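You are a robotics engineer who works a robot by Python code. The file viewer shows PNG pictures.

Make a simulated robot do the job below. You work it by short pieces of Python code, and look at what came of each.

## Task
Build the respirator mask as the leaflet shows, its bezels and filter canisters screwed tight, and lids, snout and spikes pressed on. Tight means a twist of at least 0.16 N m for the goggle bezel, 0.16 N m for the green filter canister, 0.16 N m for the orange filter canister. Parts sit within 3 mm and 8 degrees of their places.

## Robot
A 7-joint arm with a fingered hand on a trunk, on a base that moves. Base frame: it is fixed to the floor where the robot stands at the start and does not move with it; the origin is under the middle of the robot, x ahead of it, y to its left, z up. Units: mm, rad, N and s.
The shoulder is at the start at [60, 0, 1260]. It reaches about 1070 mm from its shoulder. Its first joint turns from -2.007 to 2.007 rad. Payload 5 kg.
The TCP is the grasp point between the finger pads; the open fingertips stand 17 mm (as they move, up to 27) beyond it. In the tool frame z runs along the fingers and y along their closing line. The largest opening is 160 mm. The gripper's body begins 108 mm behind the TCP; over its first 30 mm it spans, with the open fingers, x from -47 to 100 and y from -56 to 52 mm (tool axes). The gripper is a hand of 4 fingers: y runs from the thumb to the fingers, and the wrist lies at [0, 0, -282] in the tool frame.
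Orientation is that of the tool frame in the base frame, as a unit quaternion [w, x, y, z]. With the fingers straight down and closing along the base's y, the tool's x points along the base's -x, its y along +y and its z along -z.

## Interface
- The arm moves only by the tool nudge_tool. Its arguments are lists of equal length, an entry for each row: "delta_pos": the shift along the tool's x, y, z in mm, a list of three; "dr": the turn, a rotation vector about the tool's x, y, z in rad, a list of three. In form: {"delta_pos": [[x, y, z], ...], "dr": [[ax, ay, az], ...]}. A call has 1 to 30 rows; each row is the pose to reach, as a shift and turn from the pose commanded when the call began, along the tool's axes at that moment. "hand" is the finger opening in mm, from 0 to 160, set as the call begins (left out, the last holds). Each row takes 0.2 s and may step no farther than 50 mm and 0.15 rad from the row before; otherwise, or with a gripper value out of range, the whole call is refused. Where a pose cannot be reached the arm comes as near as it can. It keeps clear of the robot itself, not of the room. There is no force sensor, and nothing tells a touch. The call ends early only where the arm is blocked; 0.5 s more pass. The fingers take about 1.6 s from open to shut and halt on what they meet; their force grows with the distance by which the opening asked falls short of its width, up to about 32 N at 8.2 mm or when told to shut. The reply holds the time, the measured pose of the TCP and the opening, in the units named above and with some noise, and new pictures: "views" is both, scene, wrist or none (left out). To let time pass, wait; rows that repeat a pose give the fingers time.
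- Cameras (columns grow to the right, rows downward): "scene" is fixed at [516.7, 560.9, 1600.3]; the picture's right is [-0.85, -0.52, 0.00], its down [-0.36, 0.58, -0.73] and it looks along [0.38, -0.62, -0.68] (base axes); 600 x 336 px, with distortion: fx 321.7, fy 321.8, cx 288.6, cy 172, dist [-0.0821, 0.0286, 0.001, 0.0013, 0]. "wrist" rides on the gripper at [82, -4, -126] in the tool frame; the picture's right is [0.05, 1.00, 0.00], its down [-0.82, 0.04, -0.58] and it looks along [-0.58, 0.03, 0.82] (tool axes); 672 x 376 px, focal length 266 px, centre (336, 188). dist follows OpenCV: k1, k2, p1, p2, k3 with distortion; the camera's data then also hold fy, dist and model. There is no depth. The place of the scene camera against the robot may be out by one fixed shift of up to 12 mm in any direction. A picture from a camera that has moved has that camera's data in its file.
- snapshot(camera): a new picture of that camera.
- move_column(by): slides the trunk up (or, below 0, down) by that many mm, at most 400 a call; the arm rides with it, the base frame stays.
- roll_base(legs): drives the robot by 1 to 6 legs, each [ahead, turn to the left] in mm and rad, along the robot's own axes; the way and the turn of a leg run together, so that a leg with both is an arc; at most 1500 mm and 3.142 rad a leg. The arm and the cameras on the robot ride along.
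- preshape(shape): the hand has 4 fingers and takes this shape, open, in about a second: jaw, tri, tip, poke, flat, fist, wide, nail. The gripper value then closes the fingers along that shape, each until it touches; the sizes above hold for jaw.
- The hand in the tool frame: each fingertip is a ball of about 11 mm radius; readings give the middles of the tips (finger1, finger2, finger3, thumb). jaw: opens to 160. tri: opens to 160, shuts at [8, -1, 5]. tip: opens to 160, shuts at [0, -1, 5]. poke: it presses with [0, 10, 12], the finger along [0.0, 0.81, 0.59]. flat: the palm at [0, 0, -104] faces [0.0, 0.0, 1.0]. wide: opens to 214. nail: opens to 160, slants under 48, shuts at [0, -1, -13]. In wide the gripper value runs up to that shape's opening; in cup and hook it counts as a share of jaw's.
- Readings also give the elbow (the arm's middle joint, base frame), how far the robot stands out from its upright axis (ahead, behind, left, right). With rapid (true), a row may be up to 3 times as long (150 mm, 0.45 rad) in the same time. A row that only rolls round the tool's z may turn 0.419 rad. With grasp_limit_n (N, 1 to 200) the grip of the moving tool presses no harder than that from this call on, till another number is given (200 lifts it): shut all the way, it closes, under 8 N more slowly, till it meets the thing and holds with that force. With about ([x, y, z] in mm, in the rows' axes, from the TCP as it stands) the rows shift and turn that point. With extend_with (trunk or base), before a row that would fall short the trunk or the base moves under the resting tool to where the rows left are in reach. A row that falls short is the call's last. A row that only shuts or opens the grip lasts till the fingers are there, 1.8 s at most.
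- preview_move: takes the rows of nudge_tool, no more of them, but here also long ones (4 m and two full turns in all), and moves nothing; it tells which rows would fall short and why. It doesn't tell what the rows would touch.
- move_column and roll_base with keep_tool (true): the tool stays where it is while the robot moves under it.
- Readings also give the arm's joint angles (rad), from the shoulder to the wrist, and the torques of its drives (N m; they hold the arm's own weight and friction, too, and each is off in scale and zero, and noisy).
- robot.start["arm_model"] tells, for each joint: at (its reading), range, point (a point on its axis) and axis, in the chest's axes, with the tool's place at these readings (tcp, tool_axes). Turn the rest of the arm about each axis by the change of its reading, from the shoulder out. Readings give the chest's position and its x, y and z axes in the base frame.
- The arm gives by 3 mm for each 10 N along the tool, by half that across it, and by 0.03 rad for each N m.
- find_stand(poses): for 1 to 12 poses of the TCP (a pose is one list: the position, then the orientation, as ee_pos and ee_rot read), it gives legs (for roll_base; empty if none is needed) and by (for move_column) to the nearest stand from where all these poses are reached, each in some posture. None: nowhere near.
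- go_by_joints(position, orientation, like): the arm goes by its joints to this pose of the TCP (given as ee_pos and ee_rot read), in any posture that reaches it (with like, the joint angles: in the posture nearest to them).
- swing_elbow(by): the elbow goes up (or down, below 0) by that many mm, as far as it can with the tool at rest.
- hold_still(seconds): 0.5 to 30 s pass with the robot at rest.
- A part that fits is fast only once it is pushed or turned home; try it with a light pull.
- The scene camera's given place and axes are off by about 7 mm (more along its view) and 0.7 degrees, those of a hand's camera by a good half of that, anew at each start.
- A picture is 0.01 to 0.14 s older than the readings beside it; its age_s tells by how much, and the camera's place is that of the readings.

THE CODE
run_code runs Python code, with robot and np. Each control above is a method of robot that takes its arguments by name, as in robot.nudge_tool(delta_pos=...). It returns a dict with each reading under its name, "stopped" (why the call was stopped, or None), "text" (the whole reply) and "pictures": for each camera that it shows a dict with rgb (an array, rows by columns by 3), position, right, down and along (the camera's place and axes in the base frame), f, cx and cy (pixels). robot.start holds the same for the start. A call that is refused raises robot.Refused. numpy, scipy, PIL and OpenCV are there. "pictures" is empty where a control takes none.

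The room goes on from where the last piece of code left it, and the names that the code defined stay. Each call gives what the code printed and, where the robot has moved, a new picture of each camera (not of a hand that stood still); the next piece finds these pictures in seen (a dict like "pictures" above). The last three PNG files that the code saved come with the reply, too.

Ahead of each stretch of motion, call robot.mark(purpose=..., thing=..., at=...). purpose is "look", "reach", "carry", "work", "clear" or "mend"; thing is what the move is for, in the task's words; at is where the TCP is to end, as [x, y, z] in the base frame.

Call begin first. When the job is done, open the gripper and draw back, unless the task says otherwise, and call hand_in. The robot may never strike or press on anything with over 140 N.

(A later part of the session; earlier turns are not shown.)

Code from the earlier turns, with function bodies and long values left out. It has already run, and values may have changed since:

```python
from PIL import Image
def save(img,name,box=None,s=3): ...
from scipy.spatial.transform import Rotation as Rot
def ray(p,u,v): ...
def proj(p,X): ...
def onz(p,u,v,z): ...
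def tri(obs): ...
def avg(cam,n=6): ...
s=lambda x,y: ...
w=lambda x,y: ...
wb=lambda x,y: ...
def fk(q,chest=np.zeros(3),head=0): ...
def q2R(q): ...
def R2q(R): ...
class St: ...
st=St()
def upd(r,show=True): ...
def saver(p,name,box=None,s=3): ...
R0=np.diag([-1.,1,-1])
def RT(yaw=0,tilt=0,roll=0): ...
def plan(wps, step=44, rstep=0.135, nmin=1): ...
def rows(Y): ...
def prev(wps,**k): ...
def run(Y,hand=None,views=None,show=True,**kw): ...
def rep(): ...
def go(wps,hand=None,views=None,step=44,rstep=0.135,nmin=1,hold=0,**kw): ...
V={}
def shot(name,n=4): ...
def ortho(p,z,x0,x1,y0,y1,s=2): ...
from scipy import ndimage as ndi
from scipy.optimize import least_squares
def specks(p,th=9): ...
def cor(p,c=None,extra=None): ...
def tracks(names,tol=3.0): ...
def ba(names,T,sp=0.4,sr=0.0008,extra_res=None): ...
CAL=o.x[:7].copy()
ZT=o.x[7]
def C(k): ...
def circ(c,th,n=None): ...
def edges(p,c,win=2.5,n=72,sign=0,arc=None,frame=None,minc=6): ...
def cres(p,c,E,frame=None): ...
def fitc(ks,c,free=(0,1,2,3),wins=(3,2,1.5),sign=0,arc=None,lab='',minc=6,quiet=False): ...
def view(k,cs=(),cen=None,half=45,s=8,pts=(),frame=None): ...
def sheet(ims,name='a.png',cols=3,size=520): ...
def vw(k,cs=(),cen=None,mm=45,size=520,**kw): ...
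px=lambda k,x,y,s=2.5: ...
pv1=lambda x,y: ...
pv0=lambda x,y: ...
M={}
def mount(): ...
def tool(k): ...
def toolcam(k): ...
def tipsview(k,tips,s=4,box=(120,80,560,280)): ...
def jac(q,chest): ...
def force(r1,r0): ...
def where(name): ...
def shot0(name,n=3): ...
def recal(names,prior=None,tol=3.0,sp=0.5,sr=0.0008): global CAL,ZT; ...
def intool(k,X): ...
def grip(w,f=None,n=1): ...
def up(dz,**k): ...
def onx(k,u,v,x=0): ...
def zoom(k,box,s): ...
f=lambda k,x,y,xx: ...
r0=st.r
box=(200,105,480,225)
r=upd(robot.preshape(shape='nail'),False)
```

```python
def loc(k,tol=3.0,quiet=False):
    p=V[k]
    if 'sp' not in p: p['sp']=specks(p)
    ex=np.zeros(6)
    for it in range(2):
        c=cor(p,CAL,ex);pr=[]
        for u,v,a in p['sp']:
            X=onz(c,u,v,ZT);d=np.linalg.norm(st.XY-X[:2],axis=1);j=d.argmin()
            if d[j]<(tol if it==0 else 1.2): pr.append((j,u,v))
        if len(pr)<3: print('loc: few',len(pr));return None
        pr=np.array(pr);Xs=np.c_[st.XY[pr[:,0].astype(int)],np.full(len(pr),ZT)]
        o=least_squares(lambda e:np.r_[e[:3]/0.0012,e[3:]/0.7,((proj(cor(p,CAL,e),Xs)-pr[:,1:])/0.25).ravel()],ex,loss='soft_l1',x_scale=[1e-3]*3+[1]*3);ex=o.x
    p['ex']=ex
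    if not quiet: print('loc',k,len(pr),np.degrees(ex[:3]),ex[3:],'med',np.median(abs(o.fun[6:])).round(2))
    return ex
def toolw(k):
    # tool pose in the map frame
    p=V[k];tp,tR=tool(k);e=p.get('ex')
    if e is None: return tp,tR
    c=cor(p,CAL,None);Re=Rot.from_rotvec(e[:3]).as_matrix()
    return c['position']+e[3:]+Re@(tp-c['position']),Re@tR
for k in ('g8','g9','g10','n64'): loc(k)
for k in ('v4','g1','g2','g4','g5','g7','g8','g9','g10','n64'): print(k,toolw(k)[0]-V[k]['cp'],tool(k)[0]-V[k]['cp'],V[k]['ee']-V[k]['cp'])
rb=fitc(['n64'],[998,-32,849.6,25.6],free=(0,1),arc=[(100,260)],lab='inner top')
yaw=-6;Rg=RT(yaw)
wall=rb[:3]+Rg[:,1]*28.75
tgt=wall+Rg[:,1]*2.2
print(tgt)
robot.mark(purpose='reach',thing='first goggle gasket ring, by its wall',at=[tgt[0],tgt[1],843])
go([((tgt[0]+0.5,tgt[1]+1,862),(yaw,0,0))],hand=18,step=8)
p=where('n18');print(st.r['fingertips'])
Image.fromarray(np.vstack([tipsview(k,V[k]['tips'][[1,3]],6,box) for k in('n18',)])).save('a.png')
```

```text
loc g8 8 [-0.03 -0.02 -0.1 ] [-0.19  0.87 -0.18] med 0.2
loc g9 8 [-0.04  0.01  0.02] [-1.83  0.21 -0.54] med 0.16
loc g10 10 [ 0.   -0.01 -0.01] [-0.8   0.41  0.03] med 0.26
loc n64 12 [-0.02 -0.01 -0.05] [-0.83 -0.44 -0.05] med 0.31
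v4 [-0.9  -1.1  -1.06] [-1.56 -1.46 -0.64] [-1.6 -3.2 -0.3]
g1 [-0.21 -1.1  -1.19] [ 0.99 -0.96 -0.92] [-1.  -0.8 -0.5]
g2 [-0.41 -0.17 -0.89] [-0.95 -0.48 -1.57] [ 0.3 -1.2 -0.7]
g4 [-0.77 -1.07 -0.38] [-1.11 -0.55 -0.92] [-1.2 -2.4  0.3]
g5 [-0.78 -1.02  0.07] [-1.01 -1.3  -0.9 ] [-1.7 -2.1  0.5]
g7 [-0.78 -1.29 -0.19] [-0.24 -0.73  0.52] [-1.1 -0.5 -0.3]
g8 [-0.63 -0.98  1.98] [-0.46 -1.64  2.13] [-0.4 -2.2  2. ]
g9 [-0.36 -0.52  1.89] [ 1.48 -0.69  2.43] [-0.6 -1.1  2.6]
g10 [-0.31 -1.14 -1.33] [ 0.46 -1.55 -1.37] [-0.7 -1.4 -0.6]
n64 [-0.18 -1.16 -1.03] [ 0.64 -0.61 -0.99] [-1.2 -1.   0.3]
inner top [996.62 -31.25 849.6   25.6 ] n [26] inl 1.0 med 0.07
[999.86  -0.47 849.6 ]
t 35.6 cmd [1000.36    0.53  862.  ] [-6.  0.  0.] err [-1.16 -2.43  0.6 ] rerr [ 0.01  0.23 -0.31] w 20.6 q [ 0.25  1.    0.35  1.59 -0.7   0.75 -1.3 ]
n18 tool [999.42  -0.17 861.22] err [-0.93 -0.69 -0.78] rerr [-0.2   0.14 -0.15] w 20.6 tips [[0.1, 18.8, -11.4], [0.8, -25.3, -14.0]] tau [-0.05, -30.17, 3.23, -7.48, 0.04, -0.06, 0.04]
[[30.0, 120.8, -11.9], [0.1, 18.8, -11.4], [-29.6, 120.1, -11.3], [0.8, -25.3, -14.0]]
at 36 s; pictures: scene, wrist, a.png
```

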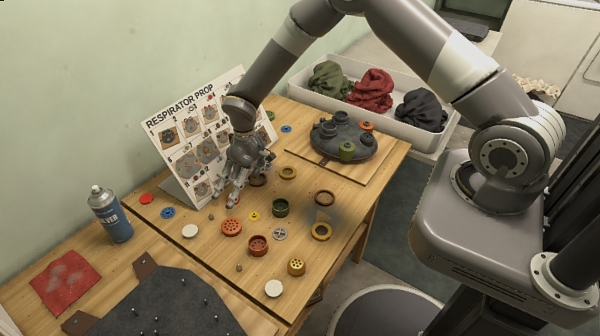

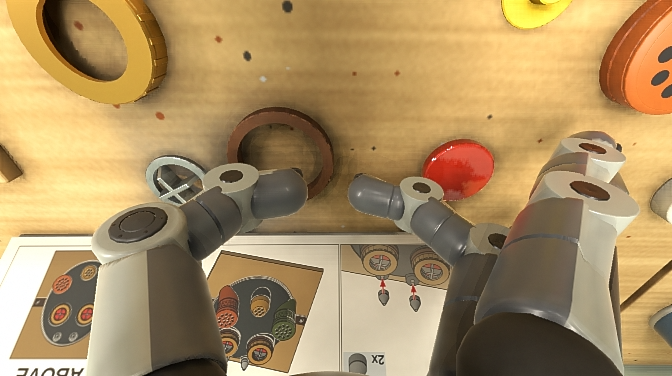

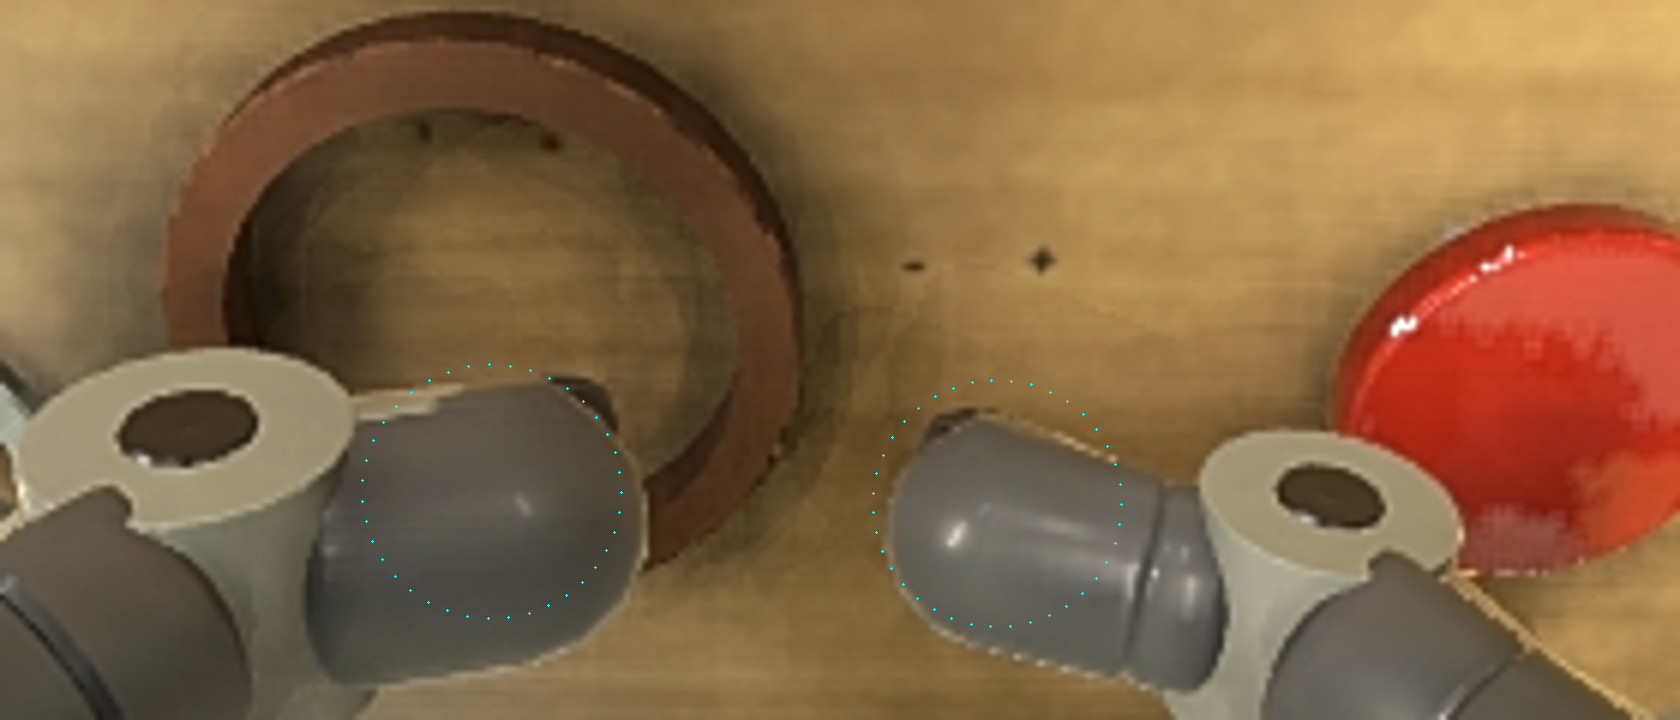

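```python
loc('n18');r0=st.r
go([((tgt[0]+0.5,tgt[1]+1,842.5),(yaw,0,0))],step=8)
p=where('n1');loc('n1');print(toolw('n1')[0]-st.cp,force(st.r,r0),st.r['fingertips'])
Image.fromarray(np.vstack([tipsview(k,V[k]['tips'][[1,3]],6,box) for k in('n1',)])).save('a.png')
```

```text
loc n18 9 [ 0.13 -0.06 -0.01] [-0.42 -0.8   0.37] med 0.28
t 36.9 cmd [1000.36    0.53  842.5 ] [-6.  0.  0.] err [-1.66 -2.13 -0.2 ] rerr [ 0.01  0.23 -0.31] w 18.1 q [ 0.26  1.04  0.36  1.57 -0.73  0.73 -1.27]
n1 tool [999.14  -0.66 840.91] err [-1.22 -1.19 -1.59] rerr [ 0.03  0.13 -0.16] w 18.1 tips [[0.1, 18.8, -11.4], [0.0, -23.0, -14.1]] tau [-0.55, -29.39, 3.32, -7.25, 0.01, -0.07, 0.05]
loc n1 7 [-0.   -0.01 -0.06] [ 0.51 -0.3   0.89] med 0.49
[-0.69 -1.57 -0.68] (array([ 0.08,  0.26, -1.27]), array([-0.5 ,  0.78,  0.09,  0.23, -0.03, -0.01,  0.01])) [[30.0, 118.0, -8.0], [0.1, 18.8, -11.4], [-29.9, 124.8, -15.1], [0.0, -23.0, -14.1]]
at 37 s; pictures: scene, wrist, a.png
```

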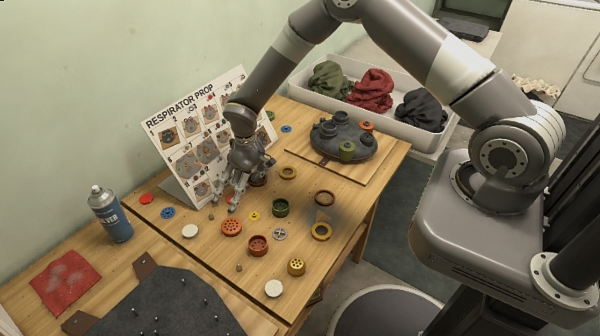

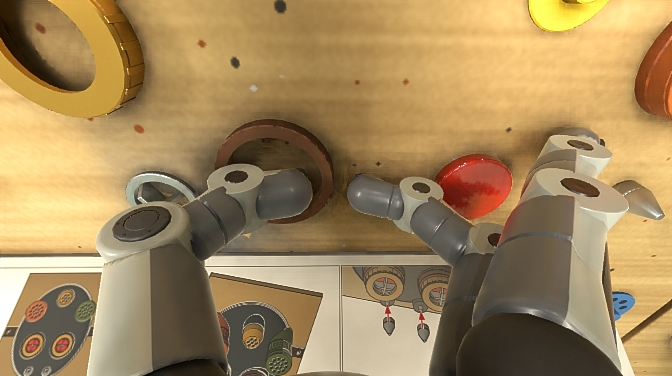

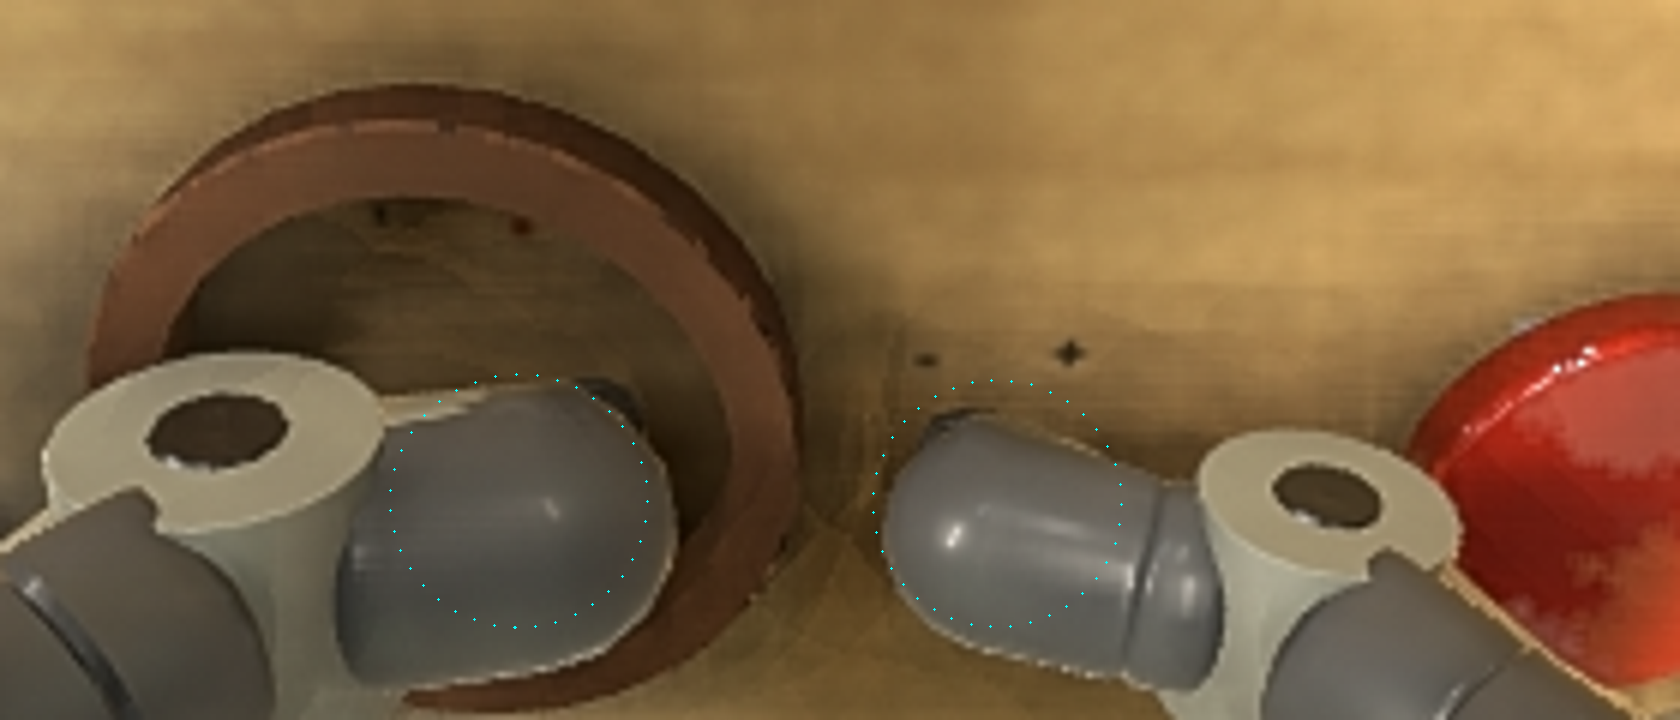

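```python
grip(0,5,n=3)
p=where('n2');print(st.r['fingertips'])
robot.mark(purpose='carry',thing='first goggle gasket ring',at=[870,-360,945])
up(24,step=8)
p=where('n3');print(st.r['fingertips'])
box2=(170,95,450,245)
Image.fromarray(np.vstack([zoom(k,box2,6) for k in('n2','n3')])).save('a.png')
```

```text
grip t 38.6 w 0.1 tips [[0.1, 8.4, -11.6], [0.3, -14.3, -13.0]]
n2 tool [999.49  -1.42 841.83] err [-0.86 -1.94 -0.67] rerr [ 0.16 -0.03 -0.18] w 0.1 tips [[0.1, 8.4, -11.6], [0.3, -14.3, -13.0]] tau [0.24, -28.96, 2.63, -6.71, -0.18, 0.07, -0.03]
[[30.5, 113.6, -5.9], [0.1, 8.4, -11.6], [-30.3, 112.4, -6.2], [0.3, -14.3, -13.0]]
t 40.0 cmd [1000.36    0.53  866.5 ] [-6.  0.  0.] err [-1.36 -0.53 -0.8 ] rerr [-0.11  0.12 -0.19] w 0.1 q [ 0.27  1.    0.37  1.59 -0.72  0.76 -1.29]
n3 tool [1000.96   -1.12  865.6 ] err [ 0.61 -1.65 -0.9 ] rerr [-0.01  0.07 -0.13] w 0.1 tips [[-0.4, 7.5, -11.6], [0.3, -14.3, -13.0]] tau [-0.38, -29.18, 3.44, -8.09, 0.02, 0.09, -0.06]
[[30.0, 110.5, -2.4], [-0.4, 7.5, -11.6], [-30.6, 110.4, -3.6], [0.3, -14.3, -13.0]]
at 40 s; pictures: scene, wrist, a.png
```

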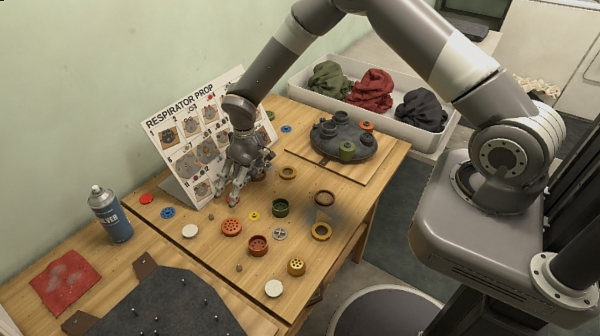

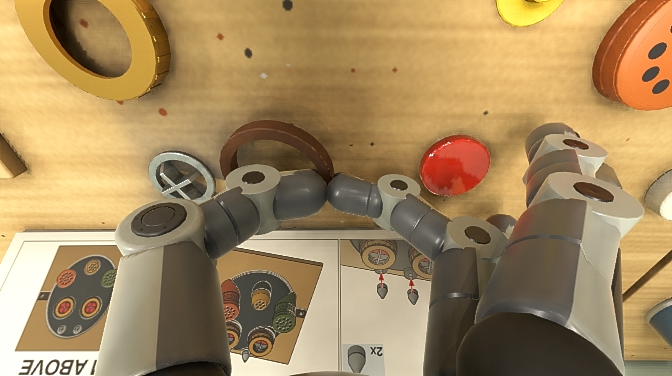

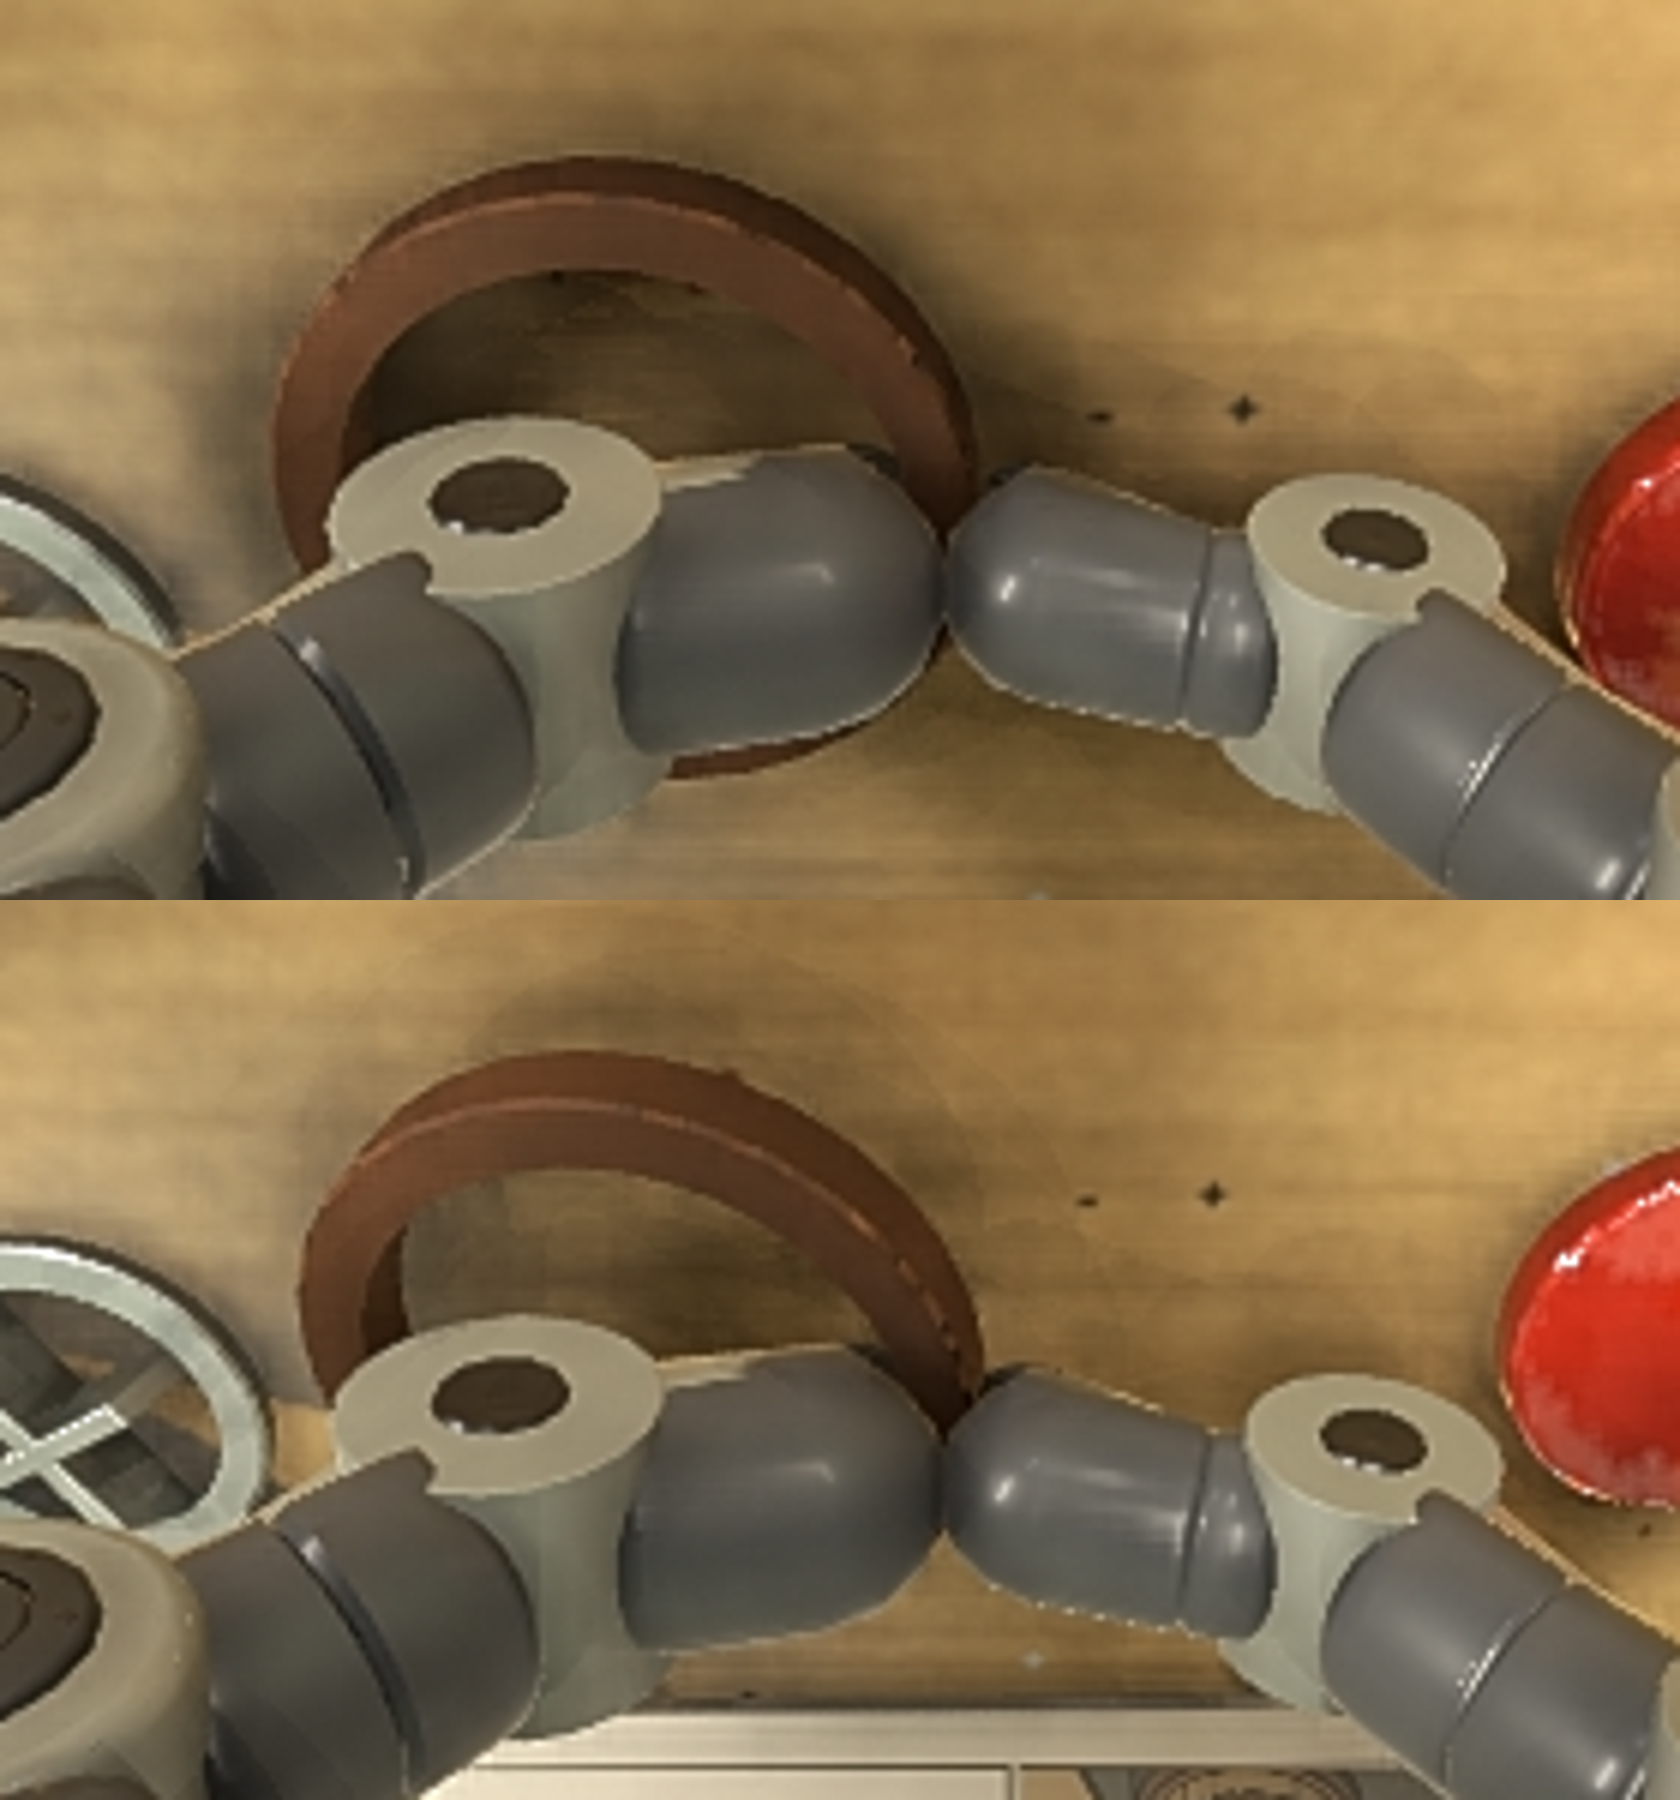

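```python
def frame_of(a,b): return Rot.from_rotvec([a,b,0]).as_matrix()
def held_cam(k):
    # camera with world-like axes (z up when the tool points down), origin at the TCP
    p=toolcam(k);q=dict(p)
    for n in('position','right','down','along'): q[n]=R0@p[n]
    return q
def fitpose_pts(p,sets,x0):
    def res(x):
        F=frame_of(x[3],x[4]);r=[]
        for dz,rad,E in sets:
            r.append(cres(p,np.r_[x[:3]+F[:,2]*dz,rad],np.array(E,float),F))
        return np.concatenate(r)
    o=least_squares(res,x0,x_scale=[1,1,1,.02,.02],loss='soft_l1',f_scale=0.4)
    Cv=np.linalg.pinv(o.jac.T@o.jac)*0.3**2
    print('pose',o.x[:3],np.degrees(o.x[3:]),'rms',np.sqrt((o.fun**2).mean()).round(2),'sd',np.sqrt(np.diag(Cv))*[1,1,1,57,57])
    return o.x
def fitpose(p,model,x,wins=(2.5,1.5,1.2),minc=5,prior=None):
    x=np.array(x,float)
    for w in wins:
        F=frame_of(x[3],x[4]);sets=[]
        for dz,rad,arc,sign in model:
            E=edges(p,np.r_[x[:3]+F[:,2]*dz,rad],w,n=90,sign=sign,arc=arc,frame=F,minc=minc)
            if len(E): sets.append((dz,rad,E))
        def res(y):
            F=frame_of(y[3],y[4])
            r=[cres(p,np.r_[y[:3]+F[:,2]*dz,rad],E,F) for dz,rad,E in sets]
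            if prior is not None: r.append(prior(y))
            return np.concatenate(r)
        o=least_squares(res,x,x_scale=[1,1,1,.02,.02],loss='cauchy',f_scale=0.35);x=o.x
    Cv=np.linalg.pinv(o.jac.T@o.jac)*0.3**2
    print('pose',x[:3],np.degrees(x[3:]),'n',[len(s[2]) for s in sets],'inl',(abs(o.fun)<0.5).mean().round(2),'sd',np.sqrt(np.diag(Cv))*[1,1,1,57,57])
    return x
def showpose(p,model,x,half=60,size=900):
    F=frame_of(x[3],x[4]);cs=[np.r_[x[:3]+F[:,2]*m[0],m[1]] for m in model]
    return view(p,cs,x[:3],half,size/(2*half)+1e-9,frame=F) if 'dist' in p else view2(p,cs,x[:3],half,size/(2*half)+1e-9,F)
def view2(p,cs,cen,half,s,frame=None):
    q=dict(p);q['dist']=None
    return view(q,cs,cen,half,s,frame=frame)
z=lambda L:[(170+(x+.5)/6-.5,95+(y-900+.5)/6-.5) for x,y in L]
sets=[(-8.4,31.9,z([(400,1107),(500,1060),(600,1051),(700,1068),(800,1110),(900,1190),(960,1280),(982,1360)])),
(0,31.9,z([(360,1157),(430,1115),(520,1097),(620,1106),(720,1137),(820,1195),(900,1262),(950,1340),(310,1250),(300,1310),(312,1370)])),
(0,25.6,z([(365,1280),(400,1222),(470,1180),(560,1168),(660,1185),(760,1230),(850,1305),(890,1360),(360,1330)])),
(-8.4,25.6,z([(404,1230),(402,1280),(410,1330)]))]
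hc=held_cam('n3')
x=fitpose_pts(hc,sets,[0,-30,-3,0.3,0])
RING=[(-8.4,31.9,[(95,215)],1),(0,31.9,[(100,260)],0),(0,25.6,[(115,255)],0)]
x=fitpose(hc,RING,x)
x2=fitpose(held_cam('n2'),RING,[0,-31,7.5,0,0])
sheet([showpose(hc,RING,x,75,800),showpose(held_cam('n2'),RING,x2,75,800)],cols=2,size=800)
```

```text
pose [  2.15 -31.15   2.47] [7.63 7.44] rms 0.46 sd [0.23 0.14 0.63 0.39 0.56]
pose [  2.08 -30.87   3.52] [6.3  5.58] n [29, 34, 31] inl 0.89 sd [0.15 0.1  0.5  0.33 0.47]
pose [  1.27 -30.49   8.6 ] [-0.71 -1.91] n [30, 29, 29] inl 0.95 sd [0.17 0.08 0.49 0.39 0.4 ]
at 40 s; pictures: a.png
```

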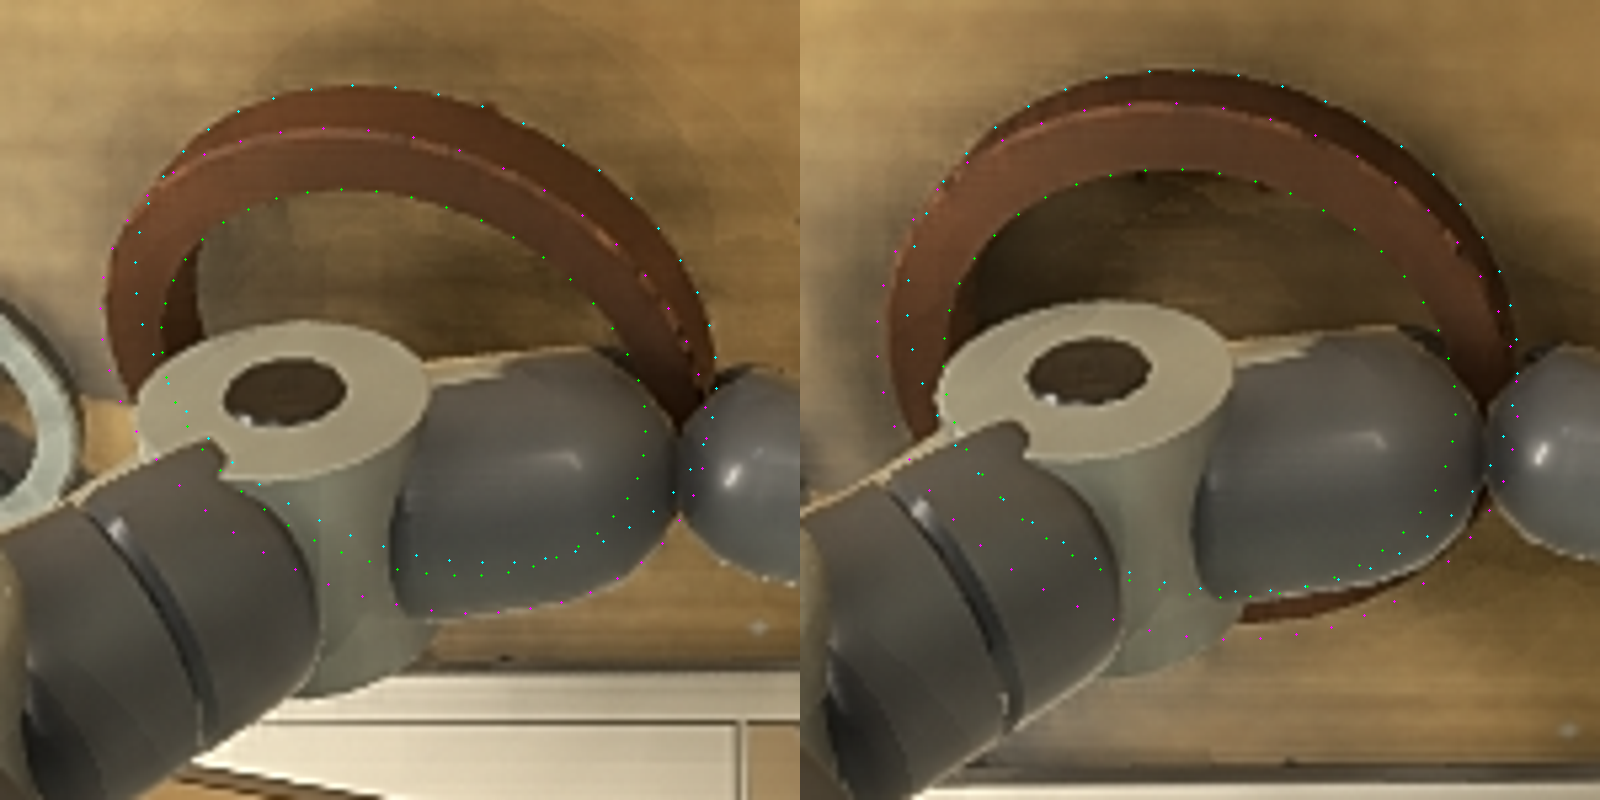

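```python
ks=['v2','v1','v0']
for n,c in [('eyeL',(874.7,-297,942.5)),('eyeR',(869.9,-383,942))]:
    M[n]=fitc(ks,[*c,22.5],lab=n+' inner',sign=1,wins=(1.5,1,1))
robot.mark(purpose='carry',thing='first goggle gasket ring',at=[871,-351,945])
go([((985,-40,930),(-6,1,-1)),((915,-240,982),(-6,4,-3)),((871,-350,974),(-6,6,-4))],step=36)
p=where('h1');print(st.r['fingertips'])
x=fitpose(held_cam('h1'),RING,x,wins=(4,2.5,1.5,1.2))
sheet([showpose(held_cam('h1'),RING,x,85,800),vw('h1',[M['eyeR'],M['eyeL']],cen=(M['eyeR'][:3]+M['eyeL'][:3])/2,mm=85,size=800)],cols=2,size=800)
```

```text
eyeL inner [ 874.12 -297.54  943.34   22.46] n [71, 70, 69] inl 0.91 med 0.12
eyeR inner [ 869.41 -383.6   942.42   22.88] n [70, 68, 70] inl 0.85 med 0.22
t 43.1 cmd [ 871. -350.  974.] [-6.  6. -4.] err [-1.5 -1.1  0.7] rerr [-0.02  0.39 -0.12] w 0.1 q [ 0.95  0.71  0.4   1.81 -0.66  0.69 -1.91]
h1 tool [ 870.36 -350.63  972.91] err [-0.64 -0.63 -1.09] rerr [-0.01  0.25 -0.17] w 0.1 tips [[-0.4, 7.5, -11.6], [0.3, -14.3, -13.0]] tau [-0.62, -25.42, 2.28, -9.3, -0.18, -0.18, 0.04]
[[30.0, 110.0, -4.1], [-0.4, 7.5, -11.6], [-29.5, 109.7, -4.1], [0.3, -14.3, -13.0]]
pose [  2.16 -30.83   2.9 ] [8.25 6.39] n [12, 32, 34] inl 0.85 sd [0.18 0.12 0.61 0.35 0.59]
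at 43 s; pictures: scene, wrist, a.png
```

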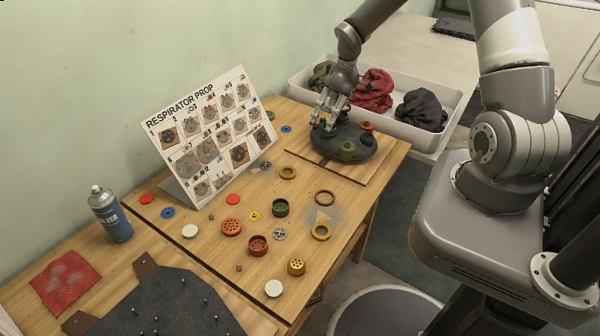

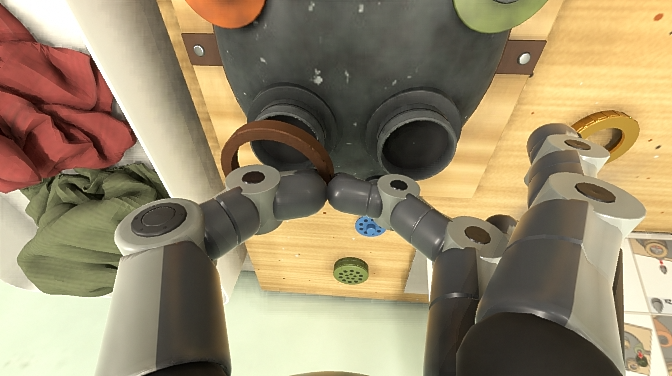

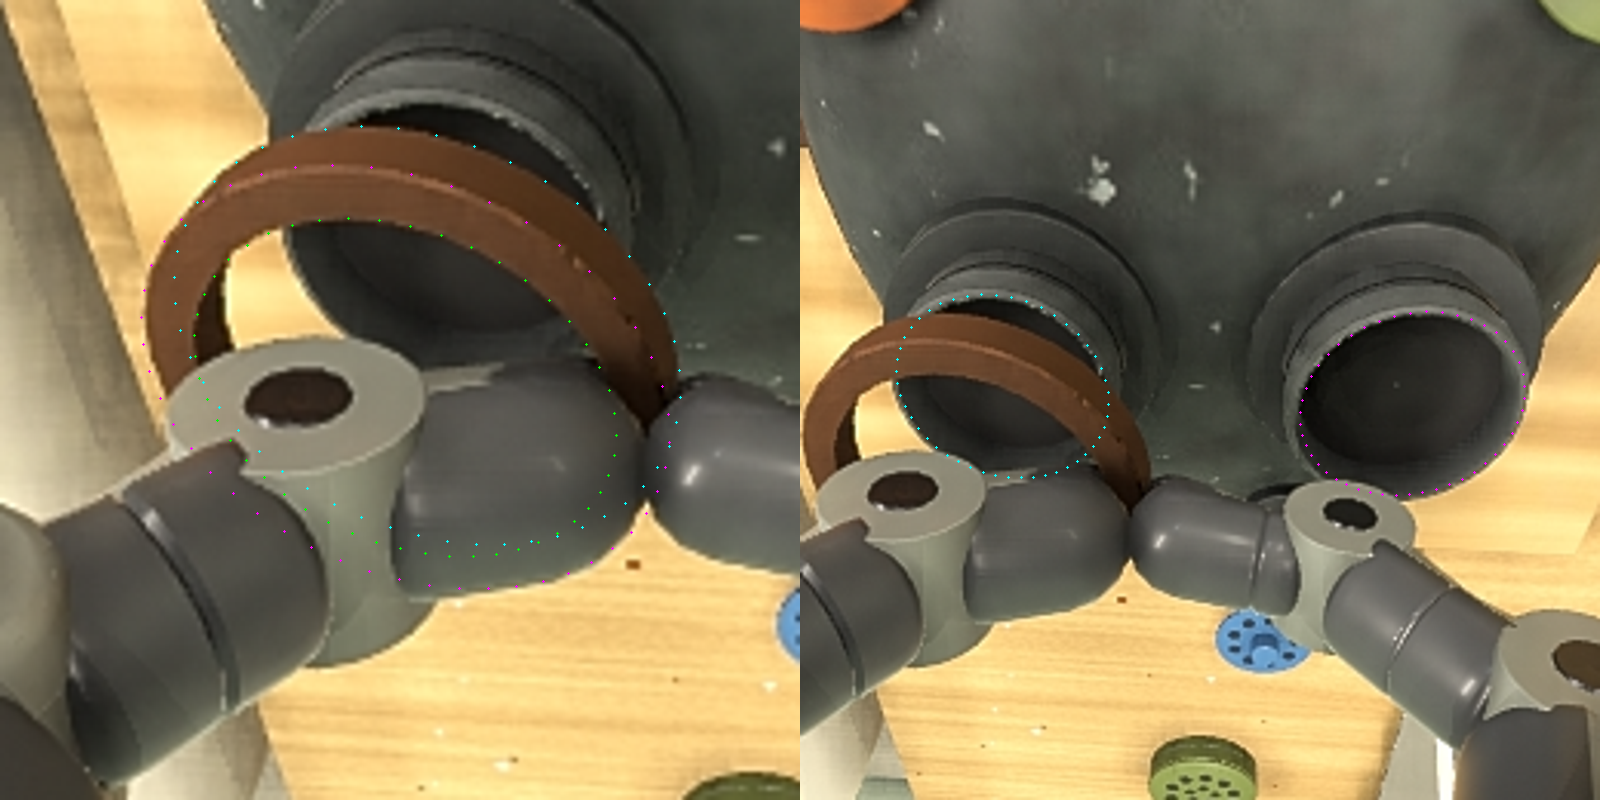

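```python
def enh(im,g=2.2):
    return np.clip((im.astype(float)-25)*g,0,255).astype(np.uint8)
h=shot0('h1',12)
names=['h1','n64','n18','g7','g5','g4','g2','g1','v4','v3','v2','v1','v0']
OFF=np.array([-0.5,-1.05,-1.0])
def ba(names,T,sp=0.7,sr=0.0012,extra_res=None):
    from scipy.sparse import lil_matrix
    n=len(names);idxs=[[j for j,t in enumerate(T) if k in t['o']] for k in names]
    uvs=[np.array([T[j]['o'][k] for j in idx]).reshape(-1,2) for k,idx in zip(names,idxs)]
    def res(x):
        c=x[:7];z=x[7];E=x[8:8+6*n].reshape(n,6);XY=x[8+6*n:].reshape(-1,2)
        r=[c[:3]/0.006,c[3:6]/3,[c[6]/0.002],(E[:,:3]/sr).ravel(),(E[:,3:]/sp).ravel()]
        for i,k in enumerate(names):
            idx=idxs[i]
            if idx: r.append(((proj(cor(V[k],c,E[i]),np.c_[XY[idx],np.full(len(idx),z)])-uvs[i])/0.25).ravel())
        if extra_res: r.append(extra_res(c,z))
        return np.concatenate(r)
    x0=np.r_[CAL,ZT,np.concatenate([V[k].get('ex',np.zeros(6)) for k in names]),np.array([t['X'][:2] for t in T]).ravel()]
    m=len(res(x0));Sp=lil_matrix((m,len(x0)),dtype=int);Sp[:,:8]=1
    for i in range(n):
        for a in range(3): Sp[7+3*i+a,8+6*i+a]=1;Sp[7+3*n+3*i+a,8+6*i+3+a]=1
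    row=7+6*n
    for i,idx in enumerate(idxs):
        for j in idx:
            Sp[row:row+2,8+6*i:14+6*i]=1;Sp[row:row+2,8+6*n+2*j:10+6*n+2*j]=1;row+=2
    from scipy.optimize._numdiff import approx_derivative,group_columns
    Sp=Sp.tocsc();g=group_columns(Sp)
    o=least_squares(res,x0,jac=lambda x:approx_derivative(res,x,method='2-point',abs_step=1e-6,sparsity=(Sp,g)).toarray(),loss='soft_l1',f_scale=1.5,x_scale='jac',max_nfev=30)
    Cv=np.linalg.pinv(o.jac.T@o.jac)
    print('rot deg',np.degrees(o.x[:3]),'shift',o.x[3:6],'f',o.x[6].round(4),'z',o.x[7].round(2),'sd',np.sqrt(np.diag(Cv))[:8]*[57,57,57,1,1,1,100,1],'med res',np.median(np.abs(o.fun[7+6*n:])).round(2),'tracks',len(T))
    print({k:len(i) for k,i in zip(names,idxs)})
    return o
def tracks(names,tol=3.0):
    T=[]
    for k in names:
        if 'sp' not in V[k]: V[k]['sp']=specks(V[k])
        c=C(k)
        for u,v,a in V[k]['sp']:
            X=onz(c,u,v,ZT)
            if not(640<X[0]<1320 and -540<X[1]<290): continue
            if X[0]<1010 and X[1]<-180: continue
            best=None
            for t in T:
                e=np.linalg.norm(t['X']-X)
                if e<tol and k not in t['o'] and(best is None or e<best[0]): best=(e,t)
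            if best: best[1]['o'][k]=(u,v)
            else: T.append({'X':X,'o':{k:(u,v)}})
    return [t for t in T if len(t['o'])>1]
PRI=lambda c,z:np.array([(c[3]-2.3)/0.7,(z-840.8)/0.7])
import time;t0=time.time();recal(names,PRI);print(time.time()-t0)
for k in names: print(k,toolw(k)[0]-V[k]['cp'],np.degrees(Rot.from_matrix(toolw(k)[1]@V[k]['cR'].T).as_rotvec()))
Image.fromarray(np.hstack([enh(zoom('h1',(235,75,345,185),8)),enh(zoom('h1',(360,80,470,190),8))])).save('a.png')
```

```text
rot deg [-0.43  0.   -0.2 ] shift [ 2.22  0.47 -1.78] f 0.0022 z 840.74 sd [0.06 0.04 0.06 0.67 1.03 0.97 0.16 0.63] med res 0.24 tracks 62
{'h1': 16, 'n64': 18, 'n18': 10, 'g7': 16, 'g5': 12, 'g4': 18, 'g2': 10, 'g1': 11, 'v4': 19, 'v3': 25, 'v2': 36, 'v1': 30, 'v0': 8}
0.8391561508178711
h1 [-0.88 -0.33 -0.7 ] [-0.    0.24 -0.17]
n64 [-0.02 -0.98 -1.24] [ 0.2   0.13 -0.49]
n18 [-1.1  -1.01 -0.48] [-0.13  0.11 -0.16]
g7 [-0.56 -1.12 -0.43] [-0.01  0.14 -0.03]
g5 [-0.73 -0.94  0.1 ] [ 0.25  0.22 -0.01]
g4 [-0.63 -0.97 -0.41] [-0.01  0.19 -0.01]
g2 [-0.25 -0.05 -0.91] [ 0.12  0.24 -0.09]
g1 [-0.14 -0.96 -1.45] [ 0.04  0.02 -0.27]
v4 [-0.79 -0.95 -1.23] [-0.02 -0.02 -0.24]
v3 [ 0.55 -1.17 -1.07] [-0.18  0.1   0.05]
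v2 [-0.96 -1.14 -1.74] [-0.14  0.28  0.03]
v1 [-0.93 -0.2  -0.05] [ 0.01 -0.08 -0.17]
v0 [ 1.49  0.68 -0.42] [-0.03 -0.01 -0.04]
at 43 s; pictures: a.png
```

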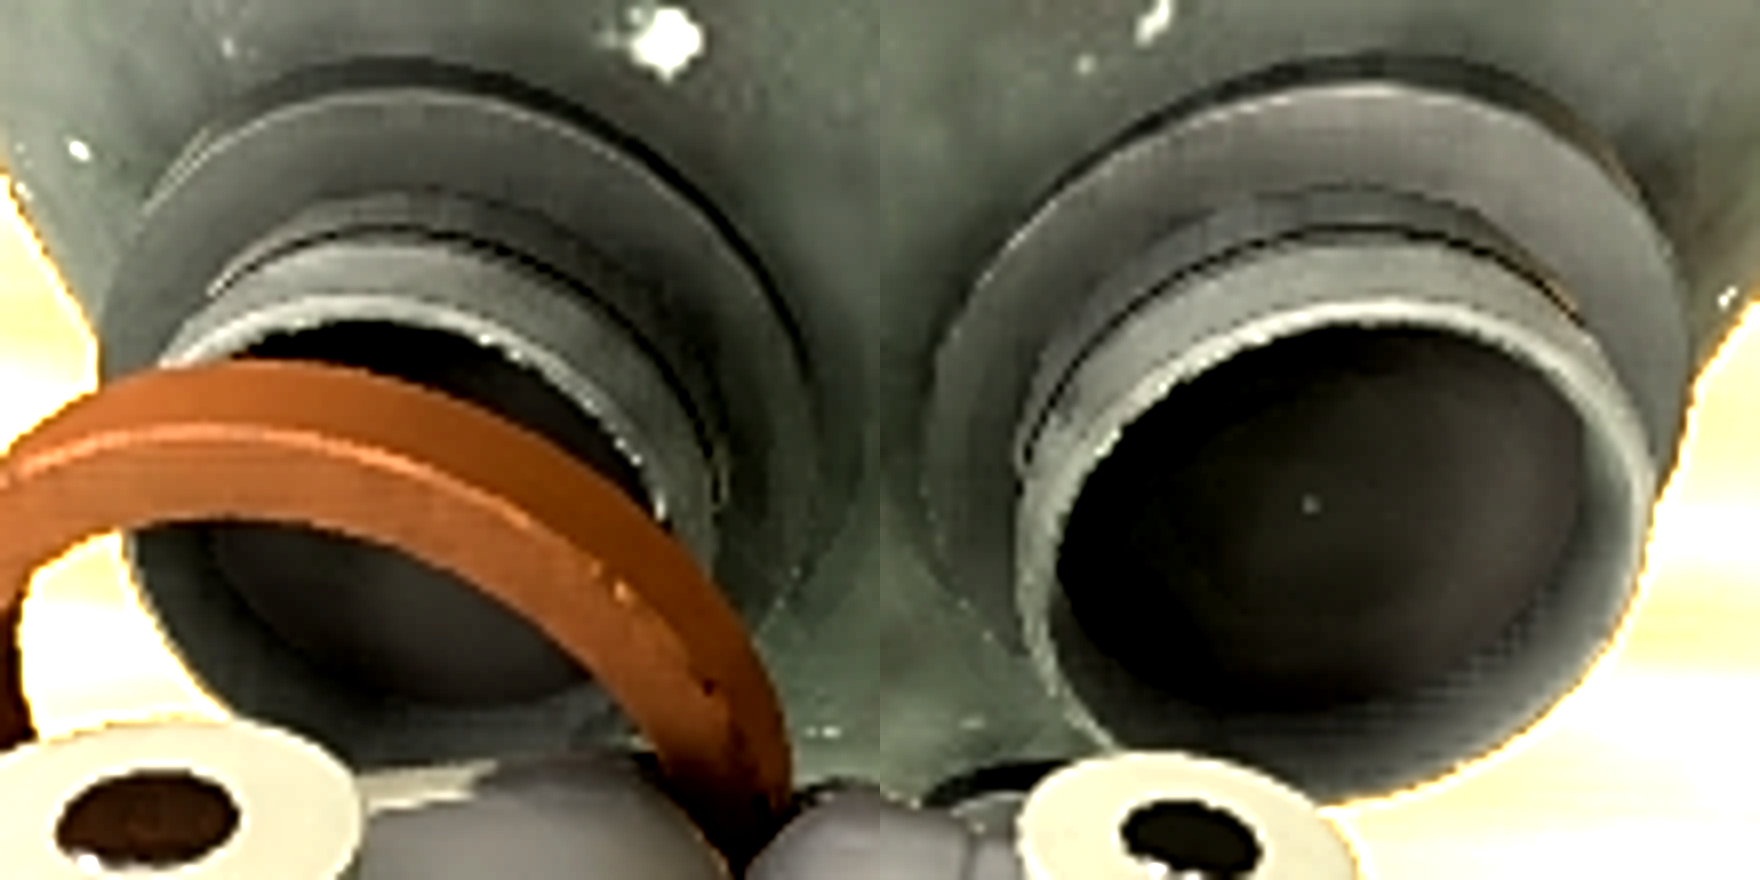

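```python
ph=lambda x,y:(C('h1'),360+(x-880+.5)/8-.5,80+(y+.5)/8-.5)
def dot(k,X,r=2):
    p=C(k);u,v=proj(p,X)[0];g=ndi.gaussian_filter(V[k]['rgb'].astype(float).mean(2),0.6);u0,v0=int(round(u)),int(round(v))
    w=g[v0-r:v0+r+1,u0-r:u0+r+1];j=np.unravel_index(w.argmax(),w.shape);v1,u1=v0-r+j[0],u0-r+j[1]
    w=g[v1-1:v1+2,u1-1:u1+2];w=w-w.min();yy,xx=np.mgrid[-1:2,-1:2]
    return (p,u1+(w*xx).sum()/w.sum(),v1+(w*yy).sum()/w.sum())
dL=tri([ph(1310,503),px('v2',724,210),pv1(801,955)]);print(dL)
dL=tri([dot(k,dL[0]) for k in('h1','v2','v1')]);print(dL)
print('R dot',onz(*pv1(452,919),dL[0][2]))
def joint(items,x0,wins=(2,1.2,1)):
    # items: (view, fn(x)->circle, arc, sign)
    x=np.array(x0,float)
    for w in wins:
        Es=[edges(C(k),fn(x),w,sign=sg,arc=arc,minc=4) for k,fn,arc,sg in items]
        o=least_squares(lambda y:np.concatenate([cres(C(it[0]),it[1](y),E) for it,E in zip(items,Es) if len(E)]),x,loss='cauchy',f_scale=0.3);x=o.x
    print(x,'inl',(abs(o.fun)<0.4).mean().round(2),[len(E) for E in Es]);return x
cL=lambda iz,ir:(lambda x:np.array([x[0],x[1],x[iz],x[ir]]));cR=lambda iz,ir:(lambda x:np.array([x[2],x[3],x[iz],x[ir]]))
# x: Lx Ly Rx Ry ztop rin rout zsh rsh
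it=[('h1',cL(4,5),[(100,280)],1),('v2',cL(4,5),[(90,280)],1),('v1',cL(4,5),[(90,270)],1),('h1',cL(4,6),[(15,85)],1),
('h1',cL(7,8),[(130,240)],-1),('v2',cL(7,8),[(110,220)],-1),('v1',cL(7,8),[(130,230)],-1),
('h1',cR(4,5),[(110,200)],1),('v2',cR(4,5),[(60,250)],1),('v1',cR(4,5),[(90,270)],1),('h1',cR(4,6),[(275,305)],1),('v2',cR(4,6),[(280,360)],1),
('h1',cR(7,8),[(110,210)],-1),('v2',cR(7,8),[(90,200)],-1),('v1',cR(7,8),[(130,230)],-1)]
E=joint(it,[874.5,-297.3,869,-383,942,22.4,24.2,922,32])
M['eyeL']=np.r_[E[:2],E[4],E[5]];M['eyeR']=np.r_[E[2:4],E[4],E[5]]
print(np.hypot(E[0]-E[2],E[1]-E[3]),np.degrees(np.arctan2(E[0]-E[2],E[1]-E[3])))
sheet([enh(vw(k,[f(4,5)(E),f(4,6)(E),f(7,8)(E)],mm=42),1.7) for f in(cL,cR) for k in('h1','v2','v1')])
```

```text
(array([ 875.09, -297.67,  930.48]), [0.3, 0.2, 0.3])
(array([ 874.99, -297.65,  931.11]), [0.4, 0.2, 0.5])
R dot [ 869.45 -383.04  931.11]
[ 874.48 -297.75  868.93 -383.5   943.25   22.58   23.78  921.08   31.87] inl 0.79 [33, 38, 36, 14, 21, 22, 20, 18, 37, 36, 6, 16, 20, 22, 20]
85.92736549761602 3.7043882739901797
at 43 s; pictures: a.png
```

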